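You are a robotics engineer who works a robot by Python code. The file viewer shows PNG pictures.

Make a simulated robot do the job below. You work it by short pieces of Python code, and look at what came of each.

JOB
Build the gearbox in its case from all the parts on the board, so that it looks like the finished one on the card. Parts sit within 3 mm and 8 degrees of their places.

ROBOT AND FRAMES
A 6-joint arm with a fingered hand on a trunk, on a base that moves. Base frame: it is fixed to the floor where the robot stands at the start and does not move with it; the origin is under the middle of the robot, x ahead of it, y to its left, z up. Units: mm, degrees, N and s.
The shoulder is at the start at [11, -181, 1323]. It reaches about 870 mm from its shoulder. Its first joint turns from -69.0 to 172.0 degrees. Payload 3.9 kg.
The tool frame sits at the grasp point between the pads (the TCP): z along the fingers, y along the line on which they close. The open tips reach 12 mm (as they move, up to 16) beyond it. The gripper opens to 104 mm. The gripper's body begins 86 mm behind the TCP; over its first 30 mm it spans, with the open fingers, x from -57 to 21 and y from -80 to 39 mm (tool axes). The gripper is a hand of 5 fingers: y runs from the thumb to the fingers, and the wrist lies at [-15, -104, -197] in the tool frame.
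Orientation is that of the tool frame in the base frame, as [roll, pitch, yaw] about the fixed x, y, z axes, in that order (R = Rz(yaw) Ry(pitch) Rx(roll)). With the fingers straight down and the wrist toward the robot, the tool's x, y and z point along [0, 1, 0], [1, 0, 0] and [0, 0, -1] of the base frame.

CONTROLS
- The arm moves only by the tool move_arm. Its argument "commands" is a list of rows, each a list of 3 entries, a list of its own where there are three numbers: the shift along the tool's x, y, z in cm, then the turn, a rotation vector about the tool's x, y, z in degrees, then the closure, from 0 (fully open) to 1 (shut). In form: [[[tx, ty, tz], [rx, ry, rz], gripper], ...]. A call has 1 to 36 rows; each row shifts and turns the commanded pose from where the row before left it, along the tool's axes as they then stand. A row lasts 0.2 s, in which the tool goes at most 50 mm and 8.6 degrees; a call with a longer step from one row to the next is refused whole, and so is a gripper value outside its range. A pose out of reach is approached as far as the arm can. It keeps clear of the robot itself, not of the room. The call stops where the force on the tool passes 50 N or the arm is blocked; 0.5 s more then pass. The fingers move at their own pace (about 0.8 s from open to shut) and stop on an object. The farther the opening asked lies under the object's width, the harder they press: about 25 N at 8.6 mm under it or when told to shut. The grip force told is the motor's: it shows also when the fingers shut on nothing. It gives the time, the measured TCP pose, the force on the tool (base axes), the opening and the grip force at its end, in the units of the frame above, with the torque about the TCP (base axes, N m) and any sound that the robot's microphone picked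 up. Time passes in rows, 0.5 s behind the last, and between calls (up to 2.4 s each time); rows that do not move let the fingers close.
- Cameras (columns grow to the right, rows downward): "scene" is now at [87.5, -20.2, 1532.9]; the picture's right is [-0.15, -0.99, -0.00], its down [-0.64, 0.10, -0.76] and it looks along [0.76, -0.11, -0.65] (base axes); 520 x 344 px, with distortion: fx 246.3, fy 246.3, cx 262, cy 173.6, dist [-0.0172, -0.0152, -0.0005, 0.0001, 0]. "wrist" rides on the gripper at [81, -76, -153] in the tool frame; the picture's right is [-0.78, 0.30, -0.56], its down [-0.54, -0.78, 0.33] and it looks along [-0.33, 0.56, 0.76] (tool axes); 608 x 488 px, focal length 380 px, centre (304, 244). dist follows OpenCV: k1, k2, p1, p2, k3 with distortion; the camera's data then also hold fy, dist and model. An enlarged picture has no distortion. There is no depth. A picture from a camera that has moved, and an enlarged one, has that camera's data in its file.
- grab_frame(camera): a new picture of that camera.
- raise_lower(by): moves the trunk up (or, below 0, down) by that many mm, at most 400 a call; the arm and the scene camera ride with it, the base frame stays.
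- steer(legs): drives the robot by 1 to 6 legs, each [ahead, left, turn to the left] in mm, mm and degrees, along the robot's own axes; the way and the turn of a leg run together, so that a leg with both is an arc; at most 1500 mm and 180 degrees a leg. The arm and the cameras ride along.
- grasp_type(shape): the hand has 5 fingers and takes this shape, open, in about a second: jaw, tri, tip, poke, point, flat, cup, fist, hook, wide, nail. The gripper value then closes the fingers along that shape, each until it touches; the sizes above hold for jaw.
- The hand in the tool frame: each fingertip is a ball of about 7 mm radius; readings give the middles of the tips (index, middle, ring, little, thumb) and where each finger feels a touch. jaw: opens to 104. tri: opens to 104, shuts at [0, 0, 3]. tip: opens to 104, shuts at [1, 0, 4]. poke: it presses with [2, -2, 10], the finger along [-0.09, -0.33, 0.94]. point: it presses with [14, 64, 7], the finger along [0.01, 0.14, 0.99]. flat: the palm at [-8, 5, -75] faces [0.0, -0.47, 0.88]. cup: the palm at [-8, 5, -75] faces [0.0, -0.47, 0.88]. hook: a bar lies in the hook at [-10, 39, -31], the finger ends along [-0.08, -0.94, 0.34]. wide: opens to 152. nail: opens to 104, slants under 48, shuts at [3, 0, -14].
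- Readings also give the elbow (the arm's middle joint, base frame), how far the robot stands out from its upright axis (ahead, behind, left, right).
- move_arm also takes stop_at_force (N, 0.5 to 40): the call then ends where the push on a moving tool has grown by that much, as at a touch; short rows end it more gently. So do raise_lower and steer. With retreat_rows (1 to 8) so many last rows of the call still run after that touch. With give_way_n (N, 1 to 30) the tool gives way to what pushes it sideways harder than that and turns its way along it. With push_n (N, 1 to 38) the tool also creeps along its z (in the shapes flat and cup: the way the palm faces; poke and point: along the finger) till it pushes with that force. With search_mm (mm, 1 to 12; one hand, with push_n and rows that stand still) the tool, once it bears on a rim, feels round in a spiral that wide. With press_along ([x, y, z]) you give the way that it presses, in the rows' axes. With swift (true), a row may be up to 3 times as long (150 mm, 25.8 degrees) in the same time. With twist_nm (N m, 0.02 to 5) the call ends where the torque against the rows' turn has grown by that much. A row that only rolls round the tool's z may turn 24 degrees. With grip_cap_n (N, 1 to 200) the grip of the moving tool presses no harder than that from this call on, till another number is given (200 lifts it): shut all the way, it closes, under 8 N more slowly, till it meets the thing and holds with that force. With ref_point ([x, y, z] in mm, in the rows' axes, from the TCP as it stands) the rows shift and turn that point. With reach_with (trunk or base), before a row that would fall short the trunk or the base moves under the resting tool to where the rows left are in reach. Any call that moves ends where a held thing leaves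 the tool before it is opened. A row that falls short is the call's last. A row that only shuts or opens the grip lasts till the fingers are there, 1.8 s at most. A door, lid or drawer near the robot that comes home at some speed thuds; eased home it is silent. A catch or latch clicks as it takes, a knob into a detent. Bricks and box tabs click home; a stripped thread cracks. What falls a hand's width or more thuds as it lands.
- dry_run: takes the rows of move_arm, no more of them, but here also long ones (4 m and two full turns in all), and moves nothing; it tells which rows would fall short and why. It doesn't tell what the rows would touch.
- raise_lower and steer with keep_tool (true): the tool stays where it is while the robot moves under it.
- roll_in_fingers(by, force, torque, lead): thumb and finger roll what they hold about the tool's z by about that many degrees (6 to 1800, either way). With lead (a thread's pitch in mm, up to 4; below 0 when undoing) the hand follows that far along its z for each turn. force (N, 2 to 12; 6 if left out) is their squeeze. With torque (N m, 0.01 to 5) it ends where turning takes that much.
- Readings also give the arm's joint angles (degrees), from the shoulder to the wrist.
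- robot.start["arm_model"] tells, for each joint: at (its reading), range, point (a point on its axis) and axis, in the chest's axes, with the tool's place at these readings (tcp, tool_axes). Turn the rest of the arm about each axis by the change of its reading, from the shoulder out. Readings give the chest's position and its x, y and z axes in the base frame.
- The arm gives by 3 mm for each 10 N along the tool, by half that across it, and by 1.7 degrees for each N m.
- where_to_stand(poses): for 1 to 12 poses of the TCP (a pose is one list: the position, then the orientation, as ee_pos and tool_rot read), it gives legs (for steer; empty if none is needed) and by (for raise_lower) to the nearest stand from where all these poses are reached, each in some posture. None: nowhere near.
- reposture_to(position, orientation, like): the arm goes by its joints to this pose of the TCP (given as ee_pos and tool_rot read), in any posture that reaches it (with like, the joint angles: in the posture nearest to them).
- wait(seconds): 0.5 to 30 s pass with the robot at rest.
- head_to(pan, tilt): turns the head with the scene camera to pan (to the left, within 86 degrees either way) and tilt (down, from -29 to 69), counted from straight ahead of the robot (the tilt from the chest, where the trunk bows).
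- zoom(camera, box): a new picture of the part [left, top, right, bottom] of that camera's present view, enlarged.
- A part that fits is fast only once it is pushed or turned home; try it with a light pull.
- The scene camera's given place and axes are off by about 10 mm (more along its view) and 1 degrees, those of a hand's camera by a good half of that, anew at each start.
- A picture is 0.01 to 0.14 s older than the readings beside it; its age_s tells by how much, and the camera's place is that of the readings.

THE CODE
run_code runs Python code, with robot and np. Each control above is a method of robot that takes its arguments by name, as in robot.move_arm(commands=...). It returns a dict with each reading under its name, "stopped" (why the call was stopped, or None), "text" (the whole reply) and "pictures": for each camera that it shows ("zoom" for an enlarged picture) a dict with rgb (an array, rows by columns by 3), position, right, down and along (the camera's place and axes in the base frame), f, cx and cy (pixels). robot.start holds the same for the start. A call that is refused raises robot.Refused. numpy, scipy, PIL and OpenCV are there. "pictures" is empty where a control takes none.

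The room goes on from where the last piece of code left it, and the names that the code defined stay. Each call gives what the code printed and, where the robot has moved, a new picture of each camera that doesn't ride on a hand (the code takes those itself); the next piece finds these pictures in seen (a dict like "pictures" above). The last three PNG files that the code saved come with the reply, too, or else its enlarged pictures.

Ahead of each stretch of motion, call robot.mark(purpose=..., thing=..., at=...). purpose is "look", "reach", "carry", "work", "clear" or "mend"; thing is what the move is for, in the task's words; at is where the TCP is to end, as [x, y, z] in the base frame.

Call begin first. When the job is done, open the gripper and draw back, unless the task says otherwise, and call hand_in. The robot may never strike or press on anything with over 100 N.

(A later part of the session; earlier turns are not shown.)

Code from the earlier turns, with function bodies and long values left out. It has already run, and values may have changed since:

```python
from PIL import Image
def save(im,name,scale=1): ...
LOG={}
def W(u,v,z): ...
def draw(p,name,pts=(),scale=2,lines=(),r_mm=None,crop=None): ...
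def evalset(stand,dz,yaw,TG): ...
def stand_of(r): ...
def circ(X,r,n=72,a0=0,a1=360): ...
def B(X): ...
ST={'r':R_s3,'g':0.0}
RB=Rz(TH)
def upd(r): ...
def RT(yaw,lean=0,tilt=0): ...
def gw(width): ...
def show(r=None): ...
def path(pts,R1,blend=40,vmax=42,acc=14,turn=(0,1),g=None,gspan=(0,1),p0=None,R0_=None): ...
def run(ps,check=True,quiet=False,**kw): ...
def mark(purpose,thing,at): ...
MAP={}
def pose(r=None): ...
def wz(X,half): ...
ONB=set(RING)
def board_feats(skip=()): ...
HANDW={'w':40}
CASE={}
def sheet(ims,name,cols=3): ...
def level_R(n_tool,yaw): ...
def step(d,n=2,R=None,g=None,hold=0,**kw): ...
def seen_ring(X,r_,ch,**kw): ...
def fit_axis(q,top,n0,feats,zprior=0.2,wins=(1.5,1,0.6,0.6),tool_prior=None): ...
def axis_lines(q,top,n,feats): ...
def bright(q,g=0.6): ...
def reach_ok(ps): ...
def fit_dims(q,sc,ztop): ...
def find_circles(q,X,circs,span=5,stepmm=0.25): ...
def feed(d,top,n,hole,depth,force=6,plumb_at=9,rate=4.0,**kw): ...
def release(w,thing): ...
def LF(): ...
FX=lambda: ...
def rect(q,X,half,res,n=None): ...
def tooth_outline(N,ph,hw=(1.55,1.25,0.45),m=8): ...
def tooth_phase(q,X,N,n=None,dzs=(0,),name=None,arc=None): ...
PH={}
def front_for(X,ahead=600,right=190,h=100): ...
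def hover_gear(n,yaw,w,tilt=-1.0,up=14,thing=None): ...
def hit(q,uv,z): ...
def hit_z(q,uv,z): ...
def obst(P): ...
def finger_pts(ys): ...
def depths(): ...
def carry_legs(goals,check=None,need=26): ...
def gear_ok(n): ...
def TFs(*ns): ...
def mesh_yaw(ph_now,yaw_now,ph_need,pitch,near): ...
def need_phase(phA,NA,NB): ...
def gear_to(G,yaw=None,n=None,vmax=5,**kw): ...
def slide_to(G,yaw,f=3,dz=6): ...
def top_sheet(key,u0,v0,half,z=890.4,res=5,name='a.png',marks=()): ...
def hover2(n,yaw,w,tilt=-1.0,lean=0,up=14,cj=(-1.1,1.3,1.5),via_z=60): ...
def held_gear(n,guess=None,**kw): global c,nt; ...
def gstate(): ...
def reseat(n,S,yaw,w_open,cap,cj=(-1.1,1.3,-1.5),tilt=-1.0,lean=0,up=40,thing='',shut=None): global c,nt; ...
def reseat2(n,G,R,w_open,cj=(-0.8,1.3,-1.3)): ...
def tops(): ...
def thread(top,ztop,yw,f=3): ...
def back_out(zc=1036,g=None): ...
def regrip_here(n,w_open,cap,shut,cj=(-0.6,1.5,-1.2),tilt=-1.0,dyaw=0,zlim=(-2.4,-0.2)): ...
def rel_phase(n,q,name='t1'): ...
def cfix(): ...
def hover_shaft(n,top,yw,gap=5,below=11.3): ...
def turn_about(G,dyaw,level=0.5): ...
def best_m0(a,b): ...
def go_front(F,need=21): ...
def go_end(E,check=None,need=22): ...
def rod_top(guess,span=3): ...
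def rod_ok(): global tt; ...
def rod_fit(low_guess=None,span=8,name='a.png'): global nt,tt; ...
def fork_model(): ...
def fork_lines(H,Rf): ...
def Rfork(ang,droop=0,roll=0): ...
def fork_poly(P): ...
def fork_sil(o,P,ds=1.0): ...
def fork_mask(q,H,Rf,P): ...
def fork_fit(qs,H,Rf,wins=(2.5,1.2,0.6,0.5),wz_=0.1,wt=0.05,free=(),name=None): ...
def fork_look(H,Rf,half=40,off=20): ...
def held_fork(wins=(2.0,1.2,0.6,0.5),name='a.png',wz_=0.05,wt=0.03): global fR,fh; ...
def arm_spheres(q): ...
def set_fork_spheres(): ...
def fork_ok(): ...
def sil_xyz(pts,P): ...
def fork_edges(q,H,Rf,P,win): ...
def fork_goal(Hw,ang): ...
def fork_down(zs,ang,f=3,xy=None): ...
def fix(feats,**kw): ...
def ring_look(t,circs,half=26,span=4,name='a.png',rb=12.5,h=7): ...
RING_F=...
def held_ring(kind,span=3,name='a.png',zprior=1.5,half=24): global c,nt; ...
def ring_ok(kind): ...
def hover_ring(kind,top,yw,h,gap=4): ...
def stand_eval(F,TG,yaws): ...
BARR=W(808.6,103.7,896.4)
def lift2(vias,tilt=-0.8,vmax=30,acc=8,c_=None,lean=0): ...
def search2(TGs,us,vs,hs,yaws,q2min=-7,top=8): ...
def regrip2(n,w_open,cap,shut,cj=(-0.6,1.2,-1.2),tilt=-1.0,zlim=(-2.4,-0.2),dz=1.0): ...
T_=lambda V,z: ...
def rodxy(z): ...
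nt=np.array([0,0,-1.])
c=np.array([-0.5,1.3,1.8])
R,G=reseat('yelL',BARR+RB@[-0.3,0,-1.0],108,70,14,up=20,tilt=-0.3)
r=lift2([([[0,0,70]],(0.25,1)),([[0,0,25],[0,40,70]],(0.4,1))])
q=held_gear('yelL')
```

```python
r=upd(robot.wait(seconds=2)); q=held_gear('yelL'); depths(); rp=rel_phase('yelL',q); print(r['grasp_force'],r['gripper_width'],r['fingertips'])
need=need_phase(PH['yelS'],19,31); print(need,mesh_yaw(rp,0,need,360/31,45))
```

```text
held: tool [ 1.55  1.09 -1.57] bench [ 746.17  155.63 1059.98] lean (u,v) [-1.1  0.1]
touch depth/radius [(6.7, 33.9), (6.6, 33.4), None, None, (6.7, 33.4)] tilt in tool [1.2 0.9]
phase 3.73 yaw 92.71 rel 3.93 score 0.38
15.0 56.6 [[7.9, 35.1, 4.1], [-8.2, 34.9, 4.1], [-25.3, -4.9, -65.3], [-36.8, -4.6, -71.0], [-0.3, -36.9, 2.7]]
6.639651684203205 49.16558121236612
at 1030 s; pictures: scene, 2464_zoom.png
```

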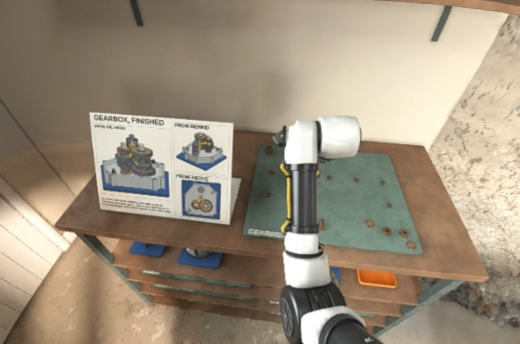

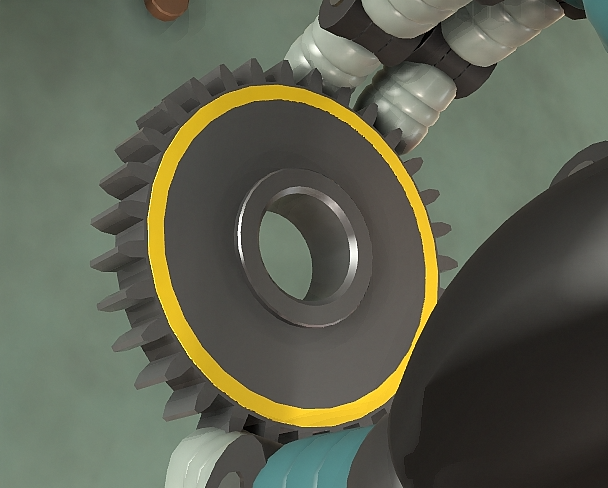

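```python
ok=go_end((-339,240,29),gear_ok('yelL'),need=20); print(ok); show()
assert ok
e=cfix(); tops()
q=held_gear('yelL'); rp=rel_phase('yelL',q)
x,qq=seen_ring(CASE['yelS'],15.8,'yellow'); X=x[:3]; qp=wz(X,28); pp=tooth_phase(qp,X,19,name='t2'); print('yelS',pp); PH['yelS']=pp[0]
need=need_phase(PH['yelS'],19,31); yw=mesh_yaw(rp,0,need,360/31,42); st=stand_of(ST['r']); print(need,yw)
for y,z in ((yw,1035),(yw,1000),(yw,990)): print(y,z,evalset(st,0,y,[(316,396,z)]))
sheet([LOG['t1'],LOG['t2']],'b.png',2)
```

```text
drove [-209.8, 1015.1, -27.51] -> [-202.8, 1010.1, -27.7] stand [-330.  -591.5   74.8] clear {'card': 62, 'wall': 326, 'brk': 558, 'shelf': 272, 'base': 130, 'basewall': 69, 'shafts': 185} t 1036.0  {} gf 14.9
held: tool [ 1.66  1.1  -1.54] bench [  -7.22 -121.07 1060.86] lean (u,v) [-1.2  0.7]
touch depth/radius [(6.8, 33.0), (7.2, 33.1), None, None, (7.1, 32.9)] tilt in tool [1.4 0.9]
drove [490.7, 144.8, 0.19] -> [489.0, 147.2, 1.1] stand [-348.9  -81.1   75.9] clear {'card': 53, 'wall': 91, 'brk': 171, 'shelf': 115, 'base': 67, 'basewall': 62, 'shafts': 560} t 1040.1  {} gf 15.8
held: tool [ 1.02  1.29 -1.37] bench [ -27.64  392.15 1060.49] lean (u,v) [0.6 0. ]
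touch depth/radius [(7.5, 32.1), (6.5, 33.2), None, None, (7.1, 32.8)] tilt in tool [-0.4  1.2]
drove [268.0, 193.2, -46.91] -> [275.0, 190.3, -48.1] stand [-329.3  243.    27.8] clear {'card': 50, 'wall': 85, 'brk': 113, 'shelf': 103, 'base': 55, 'basewall': 27, 'shafts': 318} t 1043.3  {} gf 13.4
held: tool [ 1.71  1.16 -1.47] bench [ 244.19  321.37 1061.09] lean (u,v) [-0.1  1.3]
touch depth/radius [(7.4, 32.5), (7.5, 32.8), None, None, (7.7, 32.4)] tilt in tool [1.3 1.1]
True
t 1043.3 TCP [ 239.3  321.6 1059.6] yaw 18.2 z-axis [ 0.013  0.006 -1.   ] F [ 0.6  0.5 -2.1] w 55.4 gf 13.4 stand [-329.3  243.    27.8] q [31.0, -11.0, 104.0, -17.0, -97.0, 4.0]
     {'touch': [[7.4, 31.7, 4.8], [-6.6, 31.2, 4.5], None, None, [1.4, -32.8, 3.7]]}
fix(7): true TCP [ 240.59  320.58 1057.98] yaw 18.46 z-axis [ 0.015  0.004 -1.   ] bias [-2.4 -2.8 -0.3] [-0.1  -0.12  0.25] res 0.05
topL [ 266.88  396.29 1008.4 ] 0.18 [57]
topR [ 316.22  396.48 1008.4 ] 0.05 [63]
held: tool [ 1.68  1.17 -1.44] bench [ 241.14  322.54 1059.44] lean (u,v) [-0.2  1.4]
phase 11.03 yaw 18.46 rel 4.18 score 0.53
held: tool [63.67 48.92 70.69] bench [267.86 396.77 988.02] lean deg (u,v) [-0.   0.1] res 0.02 97
yelS (np.float64(8.129068519712396), 0, np.float64(0.5481183892443141))
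6.630570907273057 37.29202441561896
37.29202441561896 1035 (36, 17, {'card': 36, 'wall': 106, 'shelf': 121, 'brk': 111}, [44.0, -6.0, 77.0, -0.0, -84.0, -7.0])
37.29202441561896 1000 (42, 17, {'card': 42, 'wall': 106, 'shelf': 155, 'brk': 126}, [41.0, -6.0, 74.0, 0.0, -79.0, -7.0])
37.29202441561896 990 (41, 17, {'card': 41, 'wall': 106, 'shelf': 165, 'brk': 131}, [41.0, -6.0, 74.0, 0.0, -78.0, -7.0])
at 1043 s; pictures: scene, b.png
```

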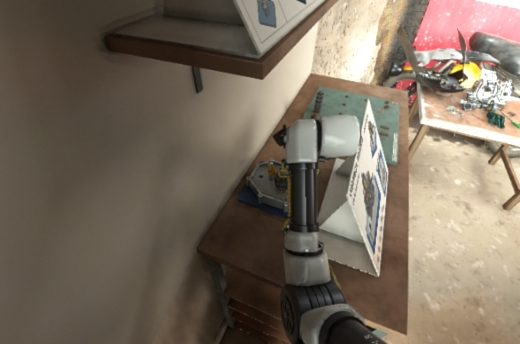

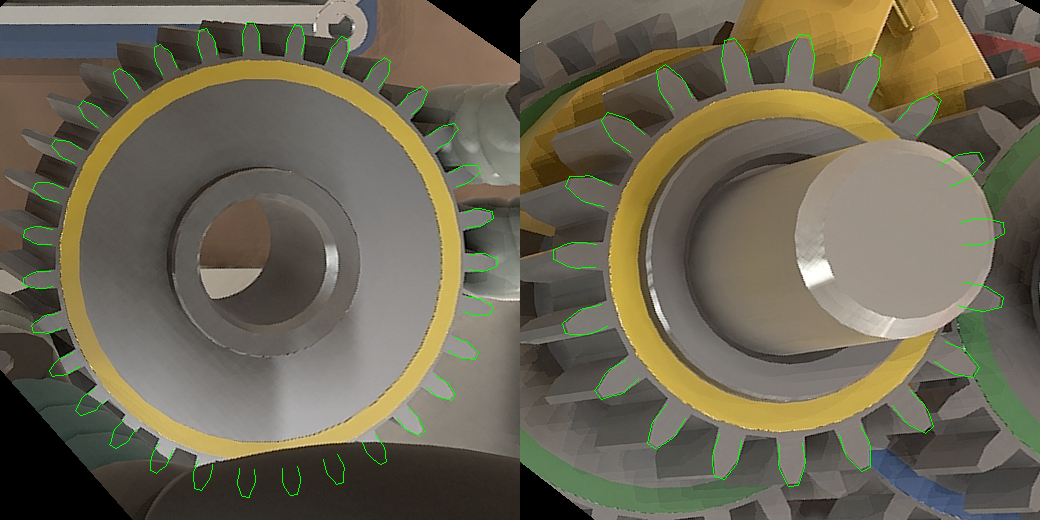

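```python
qg=hover_shaft('yelL','topR',yw)
p_,R_=pose(); print('offset',(RB.T@(p_+R_@c-CASE['topR'])).round(2)); rp=rel_phase('yelL',qg); yw=mesh_yaw(rp,0,need,360/31,yw)
r=thread('topR',1001.5,yw); 
e=cfix(); qg=held_gear('yelL'); depths(); rp=rel_phase('yelL',qg); print('need',need,'yaw',mesh_yaw(rp,0,need,360/31,yw))
Image.fromarray(bright(wz(W(295,397,992),48),0.6)['rgb']).resize((1216,976),Image.BICUBIC).save('w.png')
```

```text
check {'card': 34, 'wall': 108, 'shelf': 108, 'brk': 116, 'ik': 0, 'lim': 13} 7 rows
t 1045.1 TCP [ 315.9  394.1 1023.3] yaw 37.2 z-axis [ 0.006  0.034 -0.999] F [-0.   1.1 -2.5] w 55.4 gf 12.8 stand [-329.3  243.    27.8] q [43.0, -6.0, 77.0, 1.0, -82.0, -6.0]
     {'touch': [[8.5, 32.2, 4.0], [-6.4, 30.3, 3.6], None, None, [1.1, -33.0, 3.1]], "joints allow a turn about the tool's z of": [100.0, -70.0]}
fix(4): true TCP [ 315.22  393.51 1023.92] yaw 37.21 z-axis [ 0.006  0.033 -0.999] bias [-3.  -3.4  0.3] [-0.17 -0.16  0.23] res 0.04
held: tool [ 1.81  1.15 -1.3 ] bench [ 315.03  395.6  1025.3 ] lean (u,v) [-0.6  0.2]
touch depth/radius [(6.4, 33.1), (6.5, 31.9), None, None, (6.9, 32.7)] tilt in tool [1.7 1.1]
offset [-1.18 -0.88 16.9 ]
phase 6.65 yaw 37.21 rel 4.28 score 0.66
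check {'card': 34, 'wall': 108, 'shelf': 134, 'brk': 124, 'ik': 0, 'lim': 18} 5 rows
t 1046.8 TCP [ 317.2  394.  1000.6] yaw 37.1 z-axis [-0.003  0.03  -1.   ] F [ 0.7  0.2 -2.5] w 55.4 gf 12.8 stand [-329.3  243.    27.8] q [42.0, -6.0, 74.0, 1.0, -78.0, -6.0]
     {'touch': [[7.7, 31.2, 4.6], [-7.0, 31.2, 4.2], None, None, [0.7, -33.3, 3.5]], "joints allow a turn about the tool's z of": [90.0, -60.0]}
fix(4): true TCP [ 317.25  394.12 1000.02] yaw 37.19 z-axis [-0.004  0.03  -1.   ] bias [-3.  -3.3 -0.3] [-0.2  -0.11  0.3 ] res 0.04
held: tool [ 1.92  1.14 -1.2 ] bench [ 317.    396.3  1001.29] lean (u,v) [-0.2  0.5]
touch depth/radius [(7.0, 32.0), (7.1, 33.0), None, None, (7.2, 33.0)] tilt in tool [2. 1.]
phase 6.58 yaw 37.19 rel 4.23 score 0.74
need 6.630570907273057 yaw 37.23846072348878
at 1047 s; pictures: scene, w.png
```

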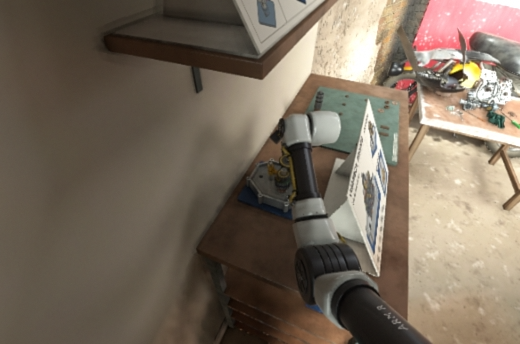

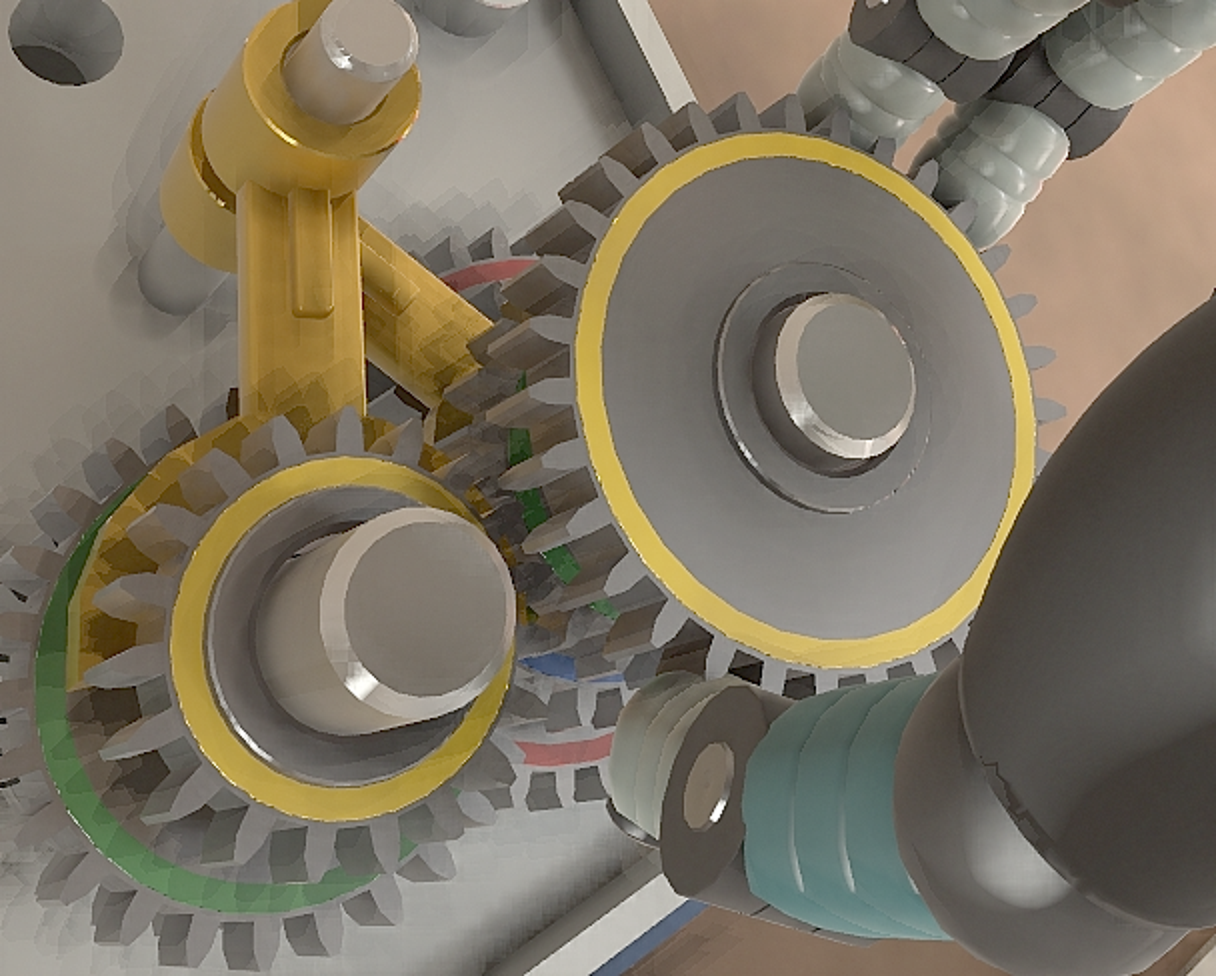

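```python
p_,R_=pose(); t=W(316.7,396.5,992.0)-R_@c
ps=[(np.r_[t[:2],z],R_,ST['g']) for z in np.linspace(p_[2],t[2],5)[1:]]
r=run(ps,stop_at_force=3)
e=cfix(); qg=held_gear('yelL'); depths(); rp=rel_phase('yelL',qg)
p_,R_=pose(); assert (p_+R_@c)[2]<995
r=release(70,'large yellow gear')
r=back_out(1036)
e=cfix()
x,q=seen_ring(W(316.9,396.7,988),27.75,'yellow'); CASE['yelL']=x[:3].copy()
x,q=seen_ring(CASE['yelS'],15.8,'yellow'); tops()
Image.fromarray(bright(wz(W(295,405,980),58),0.6)['rgb']).resize((1216,976),Image.BICUBIC).save('w.png')
```

```text
check {'card': 36, 'wall': 108, 'shelf': 158, 'brk': 134, 'ik': 0, 'lim': 18} 4 rows
t 1048.1 TCP [316.6 394.5 988.2] yaw 37.2 z-axis [-0.004  0.03  -1.   ] F [ 0.3  0.1 -3.2] w 55.5 gf 13.7 stand [-329.3  243.    27.8] q [41.0, -6.0, 73.0, 1.0, -77.0, -6.0]
     {'touch': [[9.3, 32.3, 4.4], [-7.3, 31.2, 4.5], None, None, [0.2, -32.0, 2.8]], "joints allow a turn about the tool's z of": [90.0, -60.0]}
fix(4): true TCP [316.72 394.81 988.91] yaw 37.21 z-axis [-0.005  0.033 -0.999] bias [-2.9 -3.   0.4] [-0.03 -0.01  0.32] res 0.06
held: tool [ 1.64  1.36 -1.14] bench [316.81 396.9  990.12] lean (u,v) [0.  0.3]
touch depth/radius [(6.6, 33.2), (7.3, 32.8), None, None, (6.5, 31.9)] tilt in tool [1.9 1.1]
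phase 7.25 yaw 37.21 rel 4.88 score 0.71
check {'card': 36, 'wall': 104, 'shelf': 167, 'brk': 138, 'ik': 0, 'lim': 18} 1 rows
t 1050.5 TCP [316.9 395.  989. ] yaw 37.2 z-axis [-0.005  0.033 -0.999] F [-0.2 -0.2 -0.2] w 69.7 gf 0.0 stand [-329.3  243.    27.8] q [41.0, -6.0, 73.0, 1.0, -77.0, -6.0]
     {'mean force': [0.14, -0.25, -1.0], "joints allow a turn about the tool's z of": [90.0, -60.0]}
check {'card': 35, 'wall': 104, 'shelf': 104, 'brk': 114, 'ik': 0, 'lim': 12} 7 rows
t 1052.3 TCP [ 238.9  322.9 1059.4] yaw 17.7 z-axis [-0.003  0.004 -1.   ] F [-0.4  0.3  0.6] w 69.7 gf 0.0 stand [-329.3  243.    27.8] q [32.0, -12.0, 102.0, -18.0, -98.0, 5.0]
     {"joints allow a turn about the tool's z of": [0.0, -80.0]}
fix(7): true TCP [ 239.54  323.86 1060.19] yaw 17.68 z-axis [-0.001  0.003 -1.   ] bias [-2.2 -2.   1.2] [-0.07 -0.11  0.27] res 0.04
held: tool [45.76 95.95 72.03] bench [316.96 396.84 988.29] lean deg (u,v) [-0. -0.] res 0.03 120
held: tool [60.61 48.95 72.4 ] bench [267.67 396.71 987.99] lean deg (u,v) [-0.1 -0. ] res 0.02 97
topL [ 266.91  396.2  1008.4 ] 0.17 [58]
topR [ 315.97  396.66 1008.4 ] 0.07 [70]
at 1052 s; pictures: scene, w.png
```

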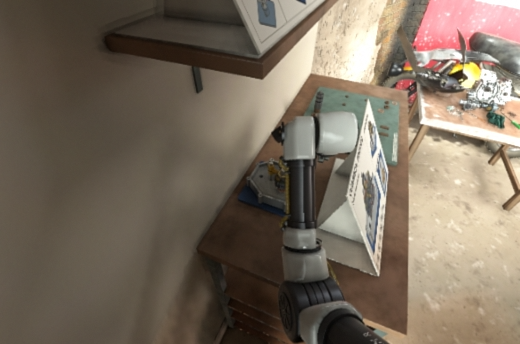

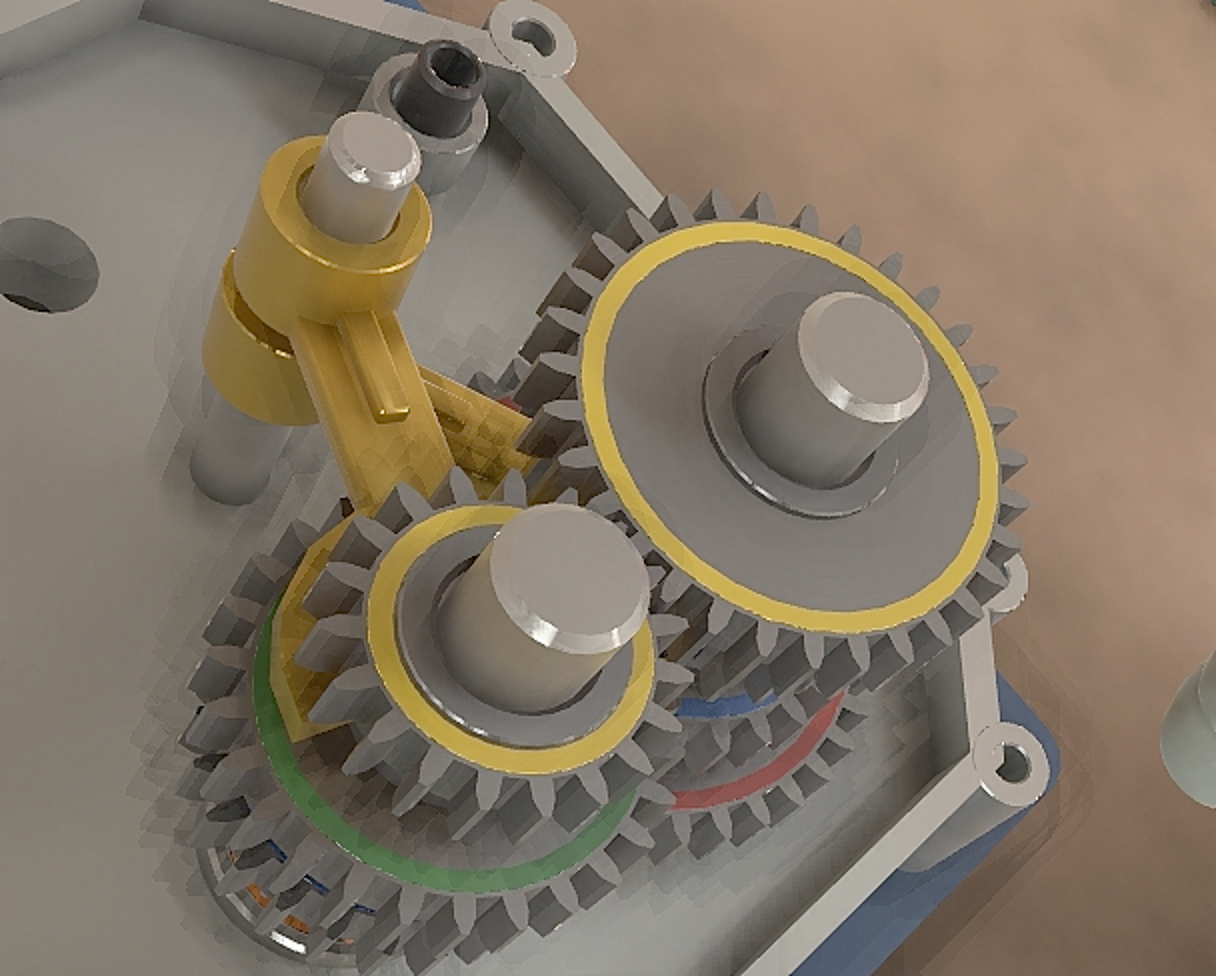

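```python
F=(830,-440,102); HANDW['w']=70
print(stand_eval(F,[(953.8,126.4,884),(953.8,126.4,960)],(105,)))
mark('reach','copper washer',MAP['wash1'])
ok=go_front(F); print(ok); show()
r=upd(robot.grasp_type(shape='nail')); ST['g']=0; HANDW['w']=104
e=fix(board_feats())
t=MAP['wash1'].copy(); R=RT(105); HANDW['w']=38; cs=np.array([1.3,1.3,0]); tg=np.r_[t[:2],893]-R@cs
ps=path([tg+[0,0,50],tg],R,g=gw(38),gspan=(0,0.6),vmax=32,acc=8,turn=(0,0.8))
assert reach_ok(ps+[(tg-[0,0,12],R,gw(38))])
r=run(ps); print(r['fingertips'])
q=wz(t+[0,0,2],26); t=find_circles(q,t,[(0,13.9,'red',-1),(0,8.9,'red',1)],5,0.15); p_,R_=pose(); print(B(t),(R_.T@(t-p_)).round(2))
draw(bright(q,0.8),'a.png',lines=[circ(t,13.9),circ(t,8.9),(circ(t-[0,0,2],14),(255,0,0))],scale=2)
```

```text
[(105, (353, 26, [15, 3, 94, 5, -72, -3]))]
drove [-267.8, -197.1, 47.19] -> [-276.2, -199.5, 45.3] stand [-350.7  -88.2   73.1] clear {'card': 49, 'wall': 82, 'brk': 109, 'shelf': 99, 'base': 45, 'basewall': 25, 'shafts': 302} t 1055.6  {} gf 0.0
drove [-491.8, -142.9, 4.89] -> [-497.5, -143.5, 5.6] stand [-332.6 -605.5   78.7] clear {'card': 69, 'wall': 103, 'brk': 177, 'shelf': 116, 'base': 78, 'basewall': 53, 'shafts': 556} t 1059.4  {} gf 0.0
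drove [159.4, -1171.7, 23.29] -> [158.9, -1197.2, 22.4] stand [ 857.2 -449.5  101.1] clear {'card': 103, 'wall': 346, 'brk': 562, 'shelf': 286, 'base': 156, 'basewall': 71, 'shafts': 209} t 1066.4  {} gf 0.0
True
t 1066.4 TCP [ 936.9  119.3 1061. ] yaw 90.9 z-axis [-0.003 -0.005 -1.   ] F [-0.4 -0.4 -0.4] w 69.7 gf 0.0 stand [ 857.2 -449.5  101.1] q [32.0, -12.0, 102.0, -18.0, -98.0, 5.0]
fix(2): true TCP [ 942.49  123.7  1063.79] yaw 91.0 z-axis [-0.036 -0.033 -0.999] bias [4.8 0.5 4.2] [-1.58  1.78  0.05] res 0.04
   fix rejected
check {'card': 353, 'wall': 365, 'shelf': 301, 'brk': 829, 'ik': 0, 'lim': 13} 9 rows
t 1069.7 TCP [953.8 125.9 894.9] yaw 104.9 z-axis [ 0.002  0.    -1.   ] F [-0.3  0.1 -0.1] w 37.3 gf 0.0 stand [ 857.1 -449.5  101. ] q [20.0, -3.0, 90.0, -1.0, -73.0, -4.0]
     {"joints allow a turn about the tool's z of": [20.0, -100.0]}
[[1.8, 26.8, -13.2], [-8.2, -4.4, -46.8], [-24.6, -7.3, -55.5], [-36.7, -8.1, -61.7], [1.3, -27.0, -14.6]]
[954.21776322 126.67260305 892.40000013] [-0.61  0.62  2.5 ]
at 1070 s; pictures: scene, a.png
```

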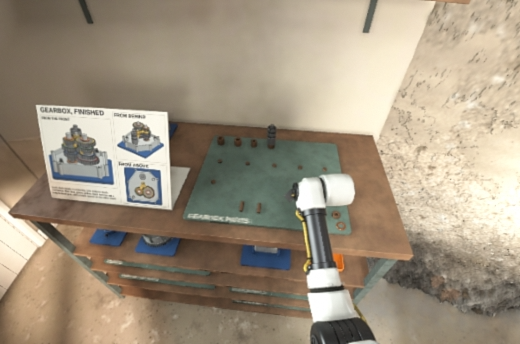

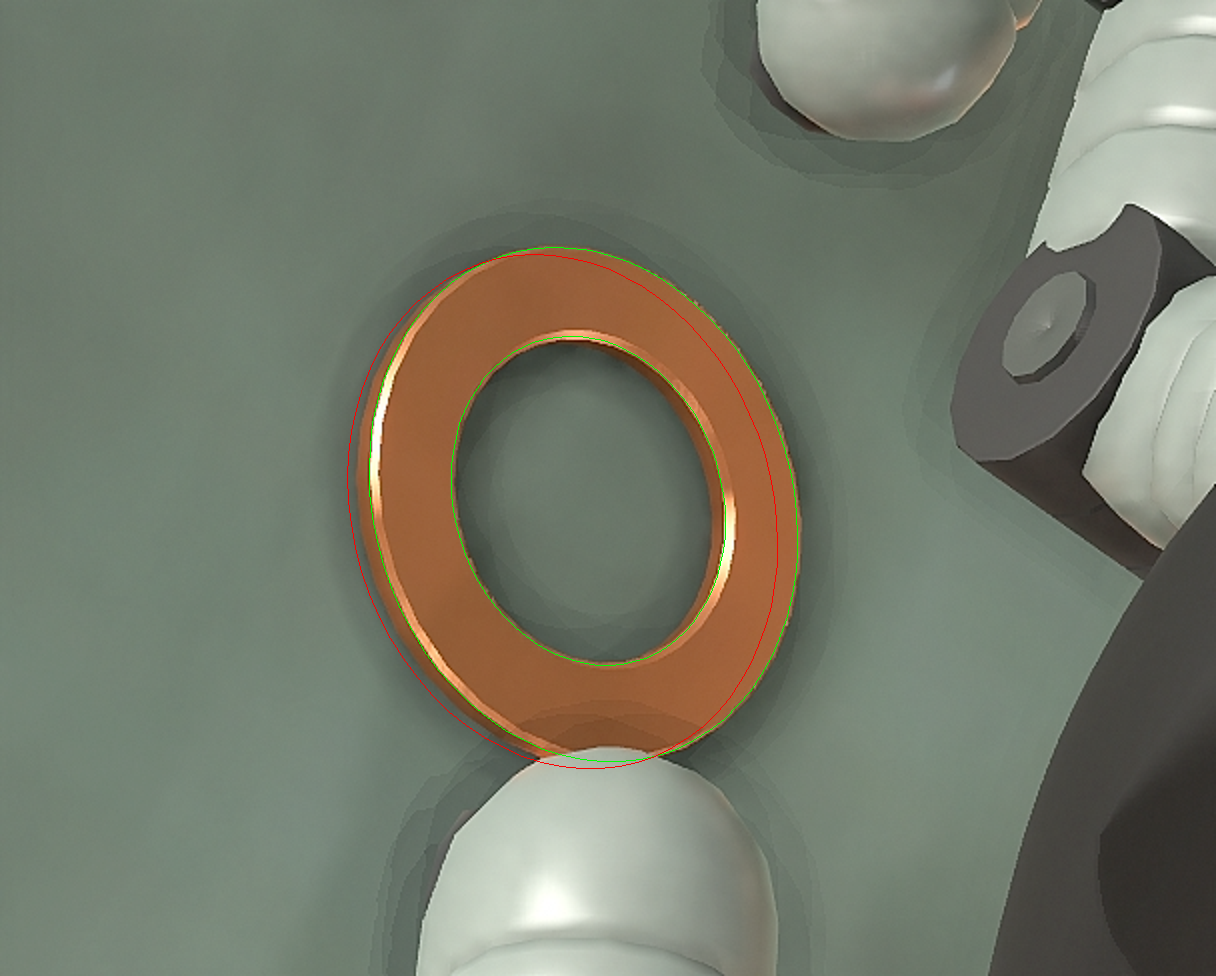

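```python
RING_F['wa']=[('c',0.4,14.0,'red',0,100,260),('c',1.6,14.0,'red',0,-70,70),('c',0.4,8.75,'red',0,-70,70),('c',1.6,8.75,'red',0,110,250)]
X,n,e=fit_axis(q,t,np.array([0,0,1.]),RING_F['wa'],zprior=0.1,wins=(0.7,0.45,0.35)); p_,R_=pose(); print(B(X),(R_.T@(X-p_)).round(2),np.degrees(RB.T@n)[:2],e)
if abs(X[2]-892.4)<3: t=X
cs=np.array([1.4,1.2,0]); t1=np.r_[(t-R@cs)[:2],t[2]-3.5]
r=run([((p_+t1)/2,R,gw(38))]+[(t1,R,gw(38))]*6+[(t1,R,1.0)],push_n=3,grip_cap_n=5); print(r['fingertips'])
def held_wash(span=3,name='a.png',zprior=1.0,half=24):
    global c,nt
    p_,R_=pose(); X=p_+R_@c; q=wz(X,half); F_=RING_F['wa']; n=R_@nt
    if span: X=find_circles(q,X,[(0.8,14,'red',0),(0.8,8.75,'red',0)],span,0.2)
    X,n,e=fit_axis(q,X,n,F_,zprior=zprior,wins=(1.2,0.9,0.6,0.45,0.35)); c=R_.T@(X-p_); nt=R_.T@n
    print('held: tool',c.round(2),'bench',B(X).round(2),'lean (u,v)',np.degrees(RB.T@n)[:2].round(1),'in tool',np.degrees(nt[:2]).round(1),[a_[2] if a_ else None for a_ in e])
    if name: draw(bright(q,0.7),name,lines=axis_lines(q,X,n,F_),scale=2)
    return q
c=np.array([1.4,1.0,-7.5]); nt=np.array([0,0,-1.]); q=held_wash(span=4,zprior=0.2)
```

```text
[954.35056904 126.96440496 892.39692314] [-0.82  0.87  2.5 ] [-0.14473305 -0.29201643] [(32, -0.03, 0.03), (26, -0.03, 0.03), (28, 0.01, 0.01), (28, 0.01, 0.01)]
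check {'card': 356, 'wall': 365, 'shelf': 404, 'brk': 890, 'ik': 0, 'lim': 21} 8 rows
t 1071.9 TCP [955.1 126.2 883.2] yaw 104.8 z-axis [ 0.001  0.002 -1.   ] F [-0.4  1.1  3.4] w 26.4 gf 0.1 stand [ 857.1 -449.5  101.1] q [19.0, -3.0, 89.0, -0.0, -71.0, -4.0]
     {'mean force': [0.19, 0.59, 2.11], 'touch': [[6.2, 13.6, -7.2], None, None, None, None], "joints allow a turn about the tool's z of": [30.0, -100.0]}
[[2.4, 19.0, -14.2], [-8.2, -4.4, -46.8], [-24.6, -7.3, -55.5], [-36.7, -8.1, -61.7], [2.4, -21.3, -15.1]]
held: tool [ 1.02  0.83 -7.51] bench [953.88 126.68 890.71] lean (u,v) [-0.3 -0.4] in tool [ 0.3 -0.2] [0.02, 0.02, 0.02, 0.01]
at 1072 s; pictures: scene, a.png
```

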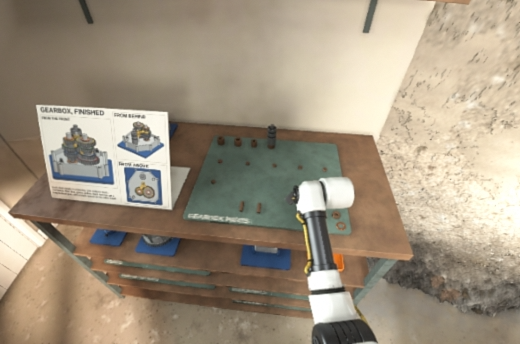

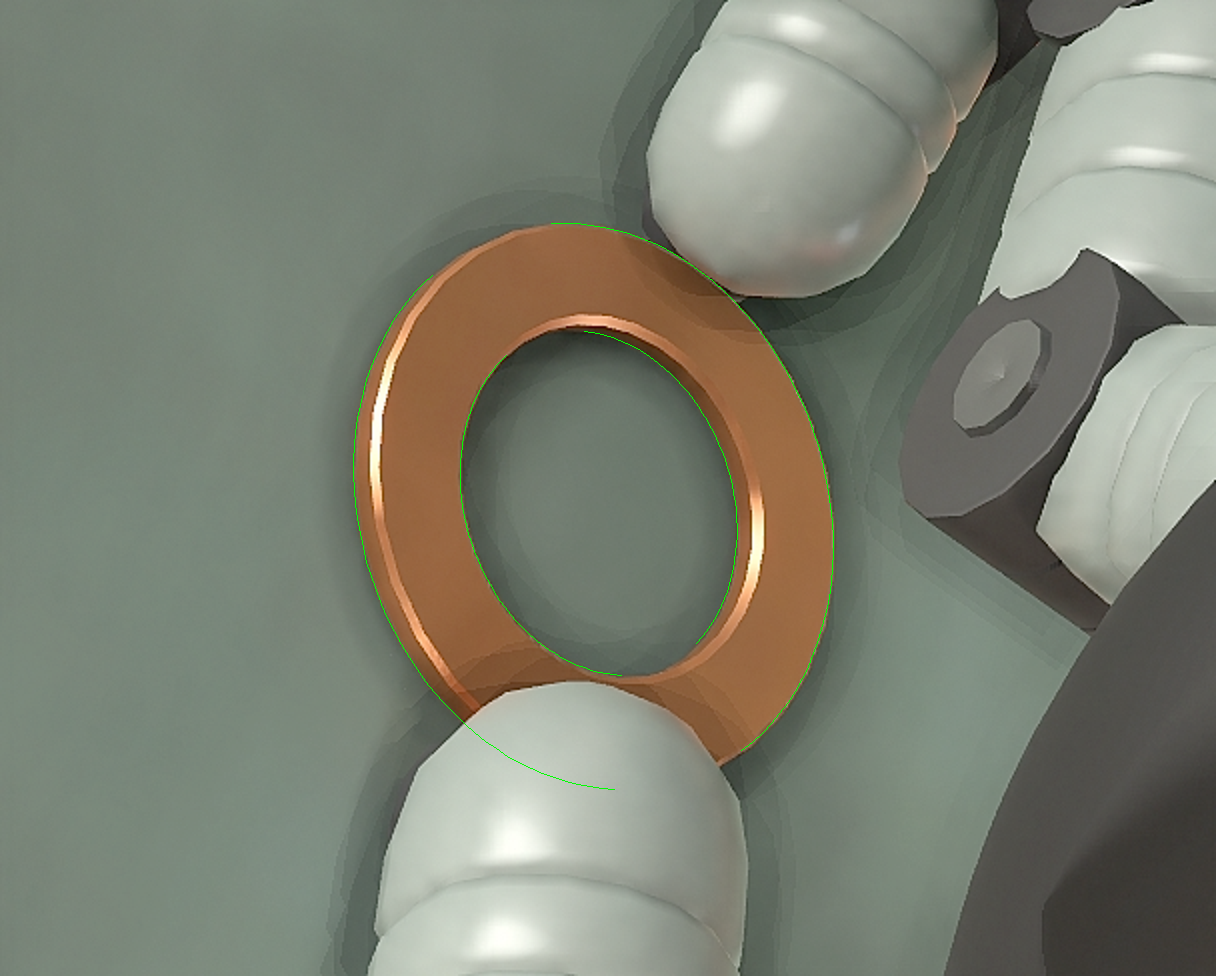

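```python
p_,R_=pose()
r=run([(p_,R_,1.0)]*4,push_n=3,grip_cap_n=5); print(r['fingertips']); q=held_wash(span=2,zprior=0.3,name='b.png')
t_=r.get('touch')
if r['grasp_force']>3:
    mark('carry','copper washer',np.r_[CASE['topL'][:2],995])
    r=step([0,0,16],n=2,hold=2); print(r['fingertips']); q=held_wash(span=3,zprior=0.3)
```

```text
check {'card': 354, 'wall': 365, 'shelf': 410, 'brk': 892, 'ik': 0, 'lim': 21} 4 rows
t 1073.0 TCP [955.7 125.8 884.8] yaw 104.8 z-axis [ 0.002  0.    -1.   ] F [ 0.7 -0.3  3.4] w 22.1 gf 5.4 stand [ 857.1 -449.5  101. ] q [19.0, -3.0, 89.0, -0.0, -71.0, -4.0]
     {'mean force': [0.19, 0.14, 2.88], 'touch': [[4.1, 13.5, -7.7], None, None, None, [3.5, -14.2, -6.8]], "joints allow a turn about the tool's z of": [30.0, -100.0]}
[[3.4, 18.7, -14.3], [-8.6, -3.7, -55.5], [-25.5, -7.2, -61.8], [-35.8, -7.0, -66.6], [2.8, -20.3, -15.2]]
held: tool [ 1.72  0.77 -7.5 ] bench [953.78 126.15 892.29] lean (u,v) [-0.2 -0.4] in tool [ 0.1 -0.3] [0.03, 0.03, 0.02, 0.01]
check {'card': 356, 'wall': 365, 'shelf': 398, 'brk': 888, 'ik': 0, 'lim': 21} 4 rows
t 1073.9 TCP [956.  124.1 897.9] yaw 104.8 z-axis [ 0.001  0.002 -1.   ] F [ 0.  -0.1 -0.1] w 21.6 gf 3.2 stand [ 857.1 -449.5  101. ] q [20.0, -3.0, 91.0, -0.0, -73.0, -4.0]
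     {'mean force': [0.02, 0.26, -0.04], 'touch': [[3.4, 12.9, -7.0], None, None, None, [2.2, -14.2, -7.2]], "joints allow a turn about the tool's z of": [30.0, -110.0]}
[[2.5, 17.4, -13.3], [-7.6, -2.5, -53.9], [-25.2, -5.7, -62.4], [-35.8, -7.0, -66.6], [2.0, -19.7, -14.3]]
held: tool [ 1.35  0.61 -7.47] bench [954.48 124.36 905.37] lean (u,v) [-0.5 -0.5] in tool [ 0.5 -0.3] [0.03, 0.03, 0.03, 0.01]
at 1074 s; pictures: scene, b.png, a.png
```

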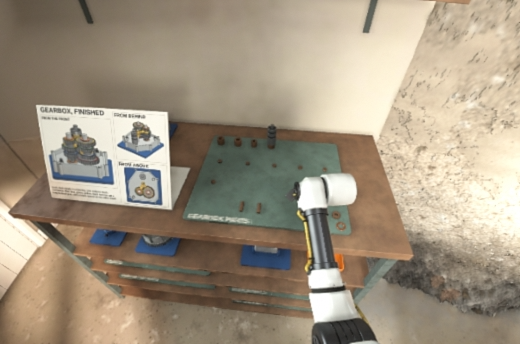

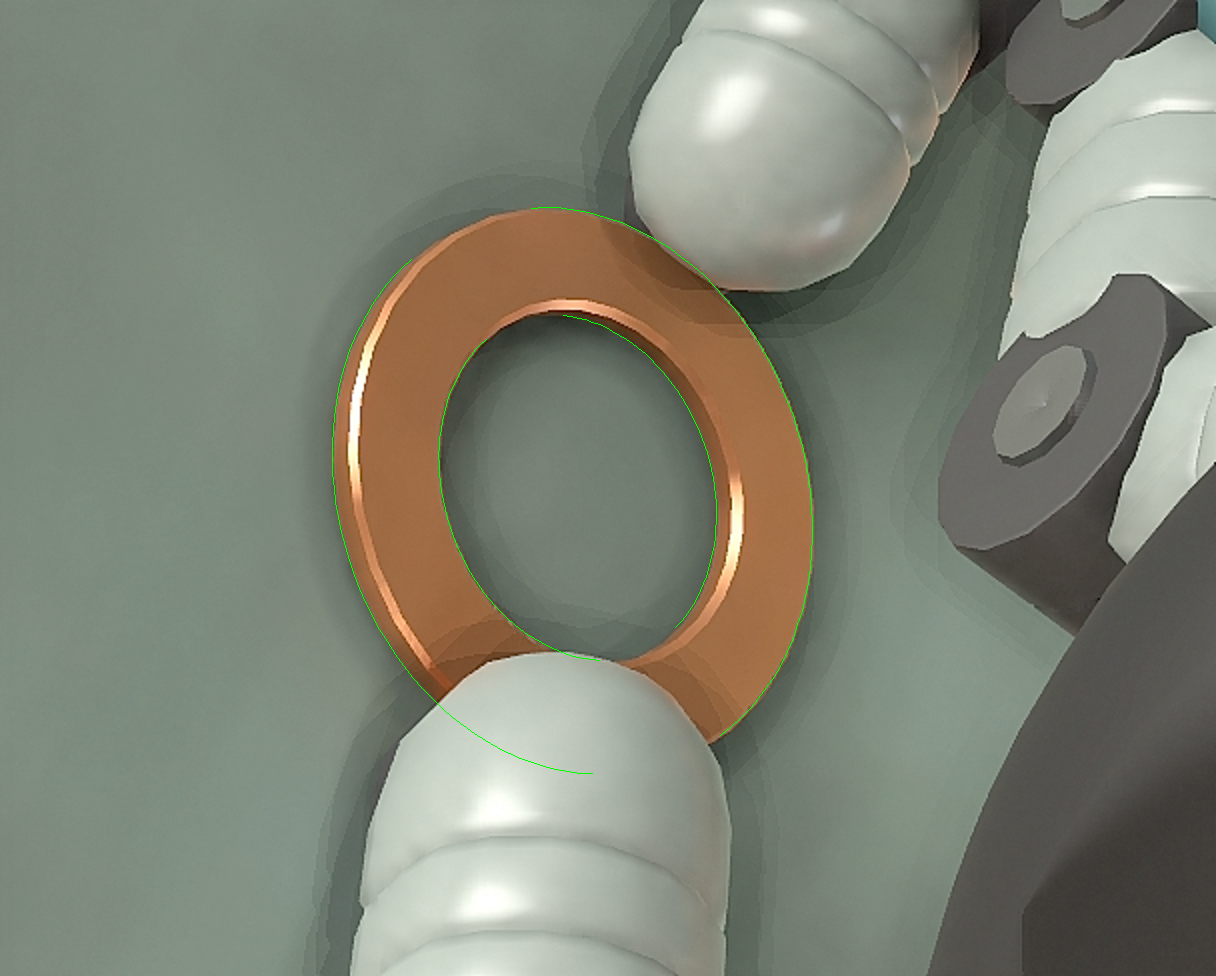

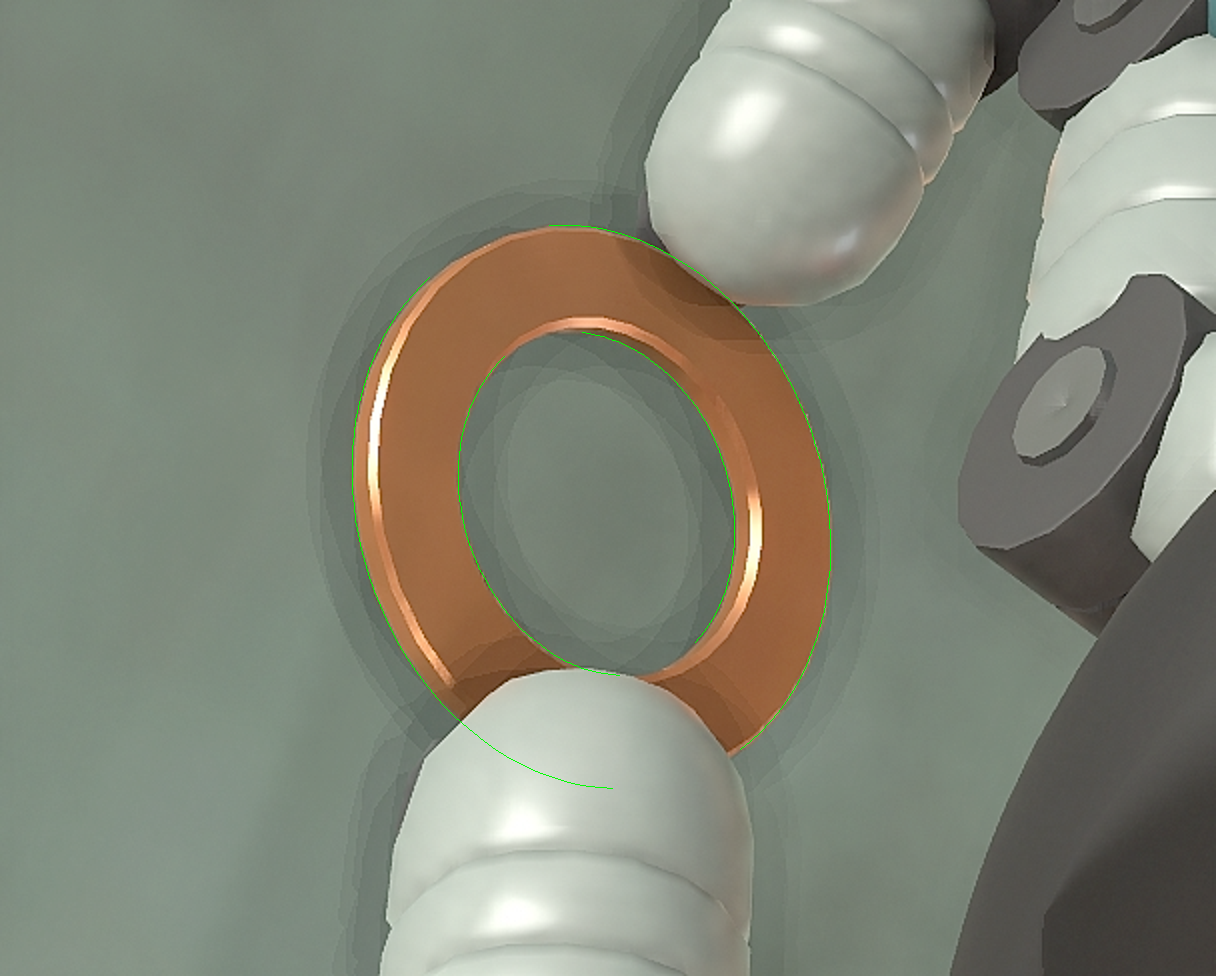

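```python
ONB.discard('wash1'); HANDW['w']=24
r=lift2([([[0,0,70]],(0.25,1)),([[0,0,25],[0,40,70]],(0.4,1))],tilt=0,vmax=30); q=held_wash(span=2,zprior=0.3)
print(r['grasp_force'],r.get('touch'))
```

```text
via [[0, 0, 70]] (0.25, 1)
check {'card': 359, 'wall': 367, 'shelf': 298, 'brk': 833, 'ik': 0, 'lim': 13} 9 rows
t 1076.1 TCP [ 945.   117.  1060.9] yaw 91.2 z-axis [-0.003 -0.    -1.   ] F [ 0.1  0.4 -0.4] w 21.6 gf 3.1 stand [ 857.1 -449.5  101. ] q [32.0, -10.0, 103.0, -16.0, -98.0, 5.0]
     {'touch': [[2.5, 13.3, -6.1], None, None, None, [2.0, -13.8, -7.0]], "joints allow a turn about the tool's z of": [10.0, -80.0]}
held: tool [ 1.4   0.64 -7.47] bench [ 943.57  117.65 1068.37] lean (u,v) [-0.3 -0.2] in tool [ 0.5 -0.2] [0.02, 0.02, 0.01, 0.01]
3.1 [[2.5, 13.3, -6.1], None, None, None, [2.0, -13.8, -7.0]]
at 1076 s; pictures: scene, a.png
```

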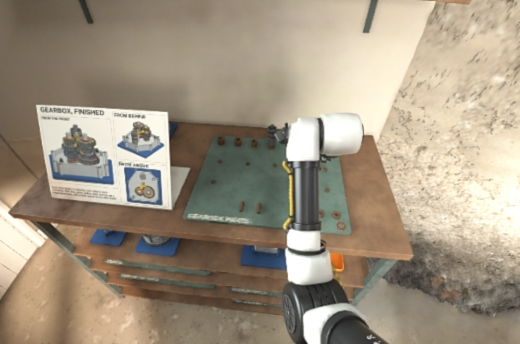

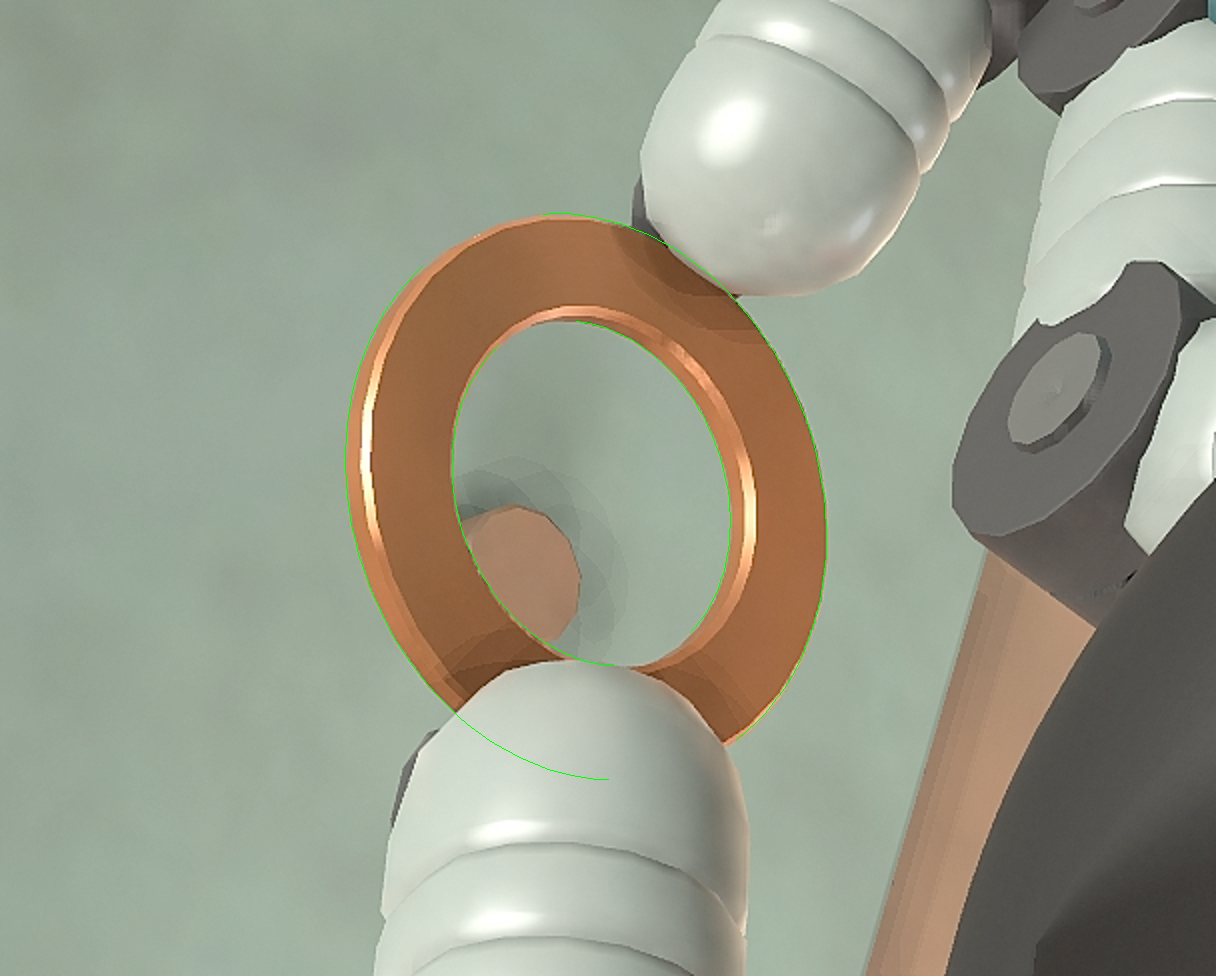

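```python
def wash_ok():
    r=ST['r']; tc=r.get('touch'); print('   ',tc,r['gripper_width'],r['grasp_force']); return bool(tc) and tc[4] is not None and tc[0] is not None and r['gripper_width']>19
ok=go_end((-338,226,31),wash_ok); print(ok); show()
assert ok
e=cfix(); tops()
c0_,nt0_=c.copy(),nt.copy(); q=held_wash(span=0,zprior=0.5,name='b.png')
if np.linalg.norm(c-c0_)>1.2: print('kept old'); c,nt=c0_,nt0_
yw=54; Rl=level_R(nt,yw); tg=CASE['topL']+[0,0,2+4]-Rl@c
r=run(path([tg+[0,0,22]+RB@[-8,-8,0],tg],Rl,vmax=26,acc=8,blend=30,turn=(0,0.9)))
e=cfix(); q=held_wash(span=0,zprior=0.5)
p_,R_=pose(); print('off',(RB.T@(p_+R_@c-CASE['topL'])).round(2))
```

```text
drove [-161.8, 1198.8, -23.01] -> [-154.5, 1194.0, -21.9] stand [-329.4 -604.4   79.1] clear {'card': 136, 'wall': 372, 'brk': 573, 'shelf': 293, 'base': 166, 'basewall': 69, 'shafts': 253} t 1083.2  {} gf 3.0
    [[3.0, 12.9, -6.2], None, None, None, [2.9, -14.7, -6.4]] 21.3 3.0
drove [508.3, 129.8, -4.11] -> [516.3, 121.6, -4.8] stand [-329.   -74.1   74.3] clear {'card': 69, 'wall': 101, 'brk': 168, 'shelf': 110, 'base': 67, 'basewall': 61, 'shafts': 557} t 1087.0  {} gf 3.5
    [[3.5, 12.7, -7.0], None, None, None, [1.7, -15.1, -6.8]] 21.3 3.5
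drove [238.8, 193.7, -43.31] -> [234.6, 197.5, -44.0] stand [-341.6  224.9   30.3] clear {'card': 53, 'wall': 99, 'brk': 113, 'shelf': 99, 'base': 53, 'basewall': 42, 'shafts': 335} t 1090.1  {} gf 3.0
    [[2.5, 13.4, -6.2], None, None, None, [1.7, -15.2, -6.6]] 21.3 3.0
True
t 1090.1 TCP [ 223.3  326.7 1061. ] yaw 20.3 z-axis [-0.002  0.005 -1.   ] F [0.6 0.7 0.3] w 21.3 gf 3.0 stand [-341.6  224.9   30.3] q [32.0, -10.0, 103.0, -16.0, -98.0, 5.0]
     {'touch': [[2.5, 13.4, -6.2], None, None, None, [1.7, -15.2, -6.6]]}
fix(7): true TCP [ 224.5   326.08 1060.37] yaw 20.65 z-axis [-0.     0.001 -1.   ] bias [-2.3 -2.4  0.7] [-0.2  -0.09  0.34] res 0.04
topL [ 266.67  396.25 1008.4 ] 0.16 [63]
topR [ 315.96  396.72 1008.4 ] 0.09 [56]
held: tool [ 1.56  0.57 -7.45] bench [ 224.48  327.74 1067.82] lean (u,v) [-0.3  0.1] in tool [ 0.3 -0.3] [0.04, 0.02, 0.04, 0.01]
check {'card': 34, 'wall': 106, 'shelf': 105, 'brk': 129, 'ik': 0, 'lim': 14} 7 rows
t 1092.0 TCP [ 268.1  393.4 1006.5] yaw 54.0 z-axis [-0.007 -0.004 -1.   ] F [ 0.  -0.9 -0.2] w 20.0 gf 2.9 stand [-341.6  224.9   30.3] q [39.0, -4.0, 82.0, 10.0, -87.0, -19.0]
     {'touch': [[2.4, 14.1, -6.7], None, None, None, [1.9, -13.7, -6.8]], "joints allow a turn about the tool's z of": [50.0, -70.0]}
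fix(6): true TCP [ 266.38  391.94 1006.75] yaw 54.01 z-axis [-0.006 -0.002 -1.   ] bias [-4.  -3.9  1. ] [-0.08 -0.18  0.3 ] res 0.04
held: tool [ 1.67  0.86 -7.34] bench [ 265.58  393.63 1014.09] lean (u,v) [1.9 2.2] in tool [-0.   2.6] [0.03, 0.03, 0.03, 0.01]
off [-1.1  -2.62  5.69]
at 1092 s; pictures: scene, b.png, a.png
```

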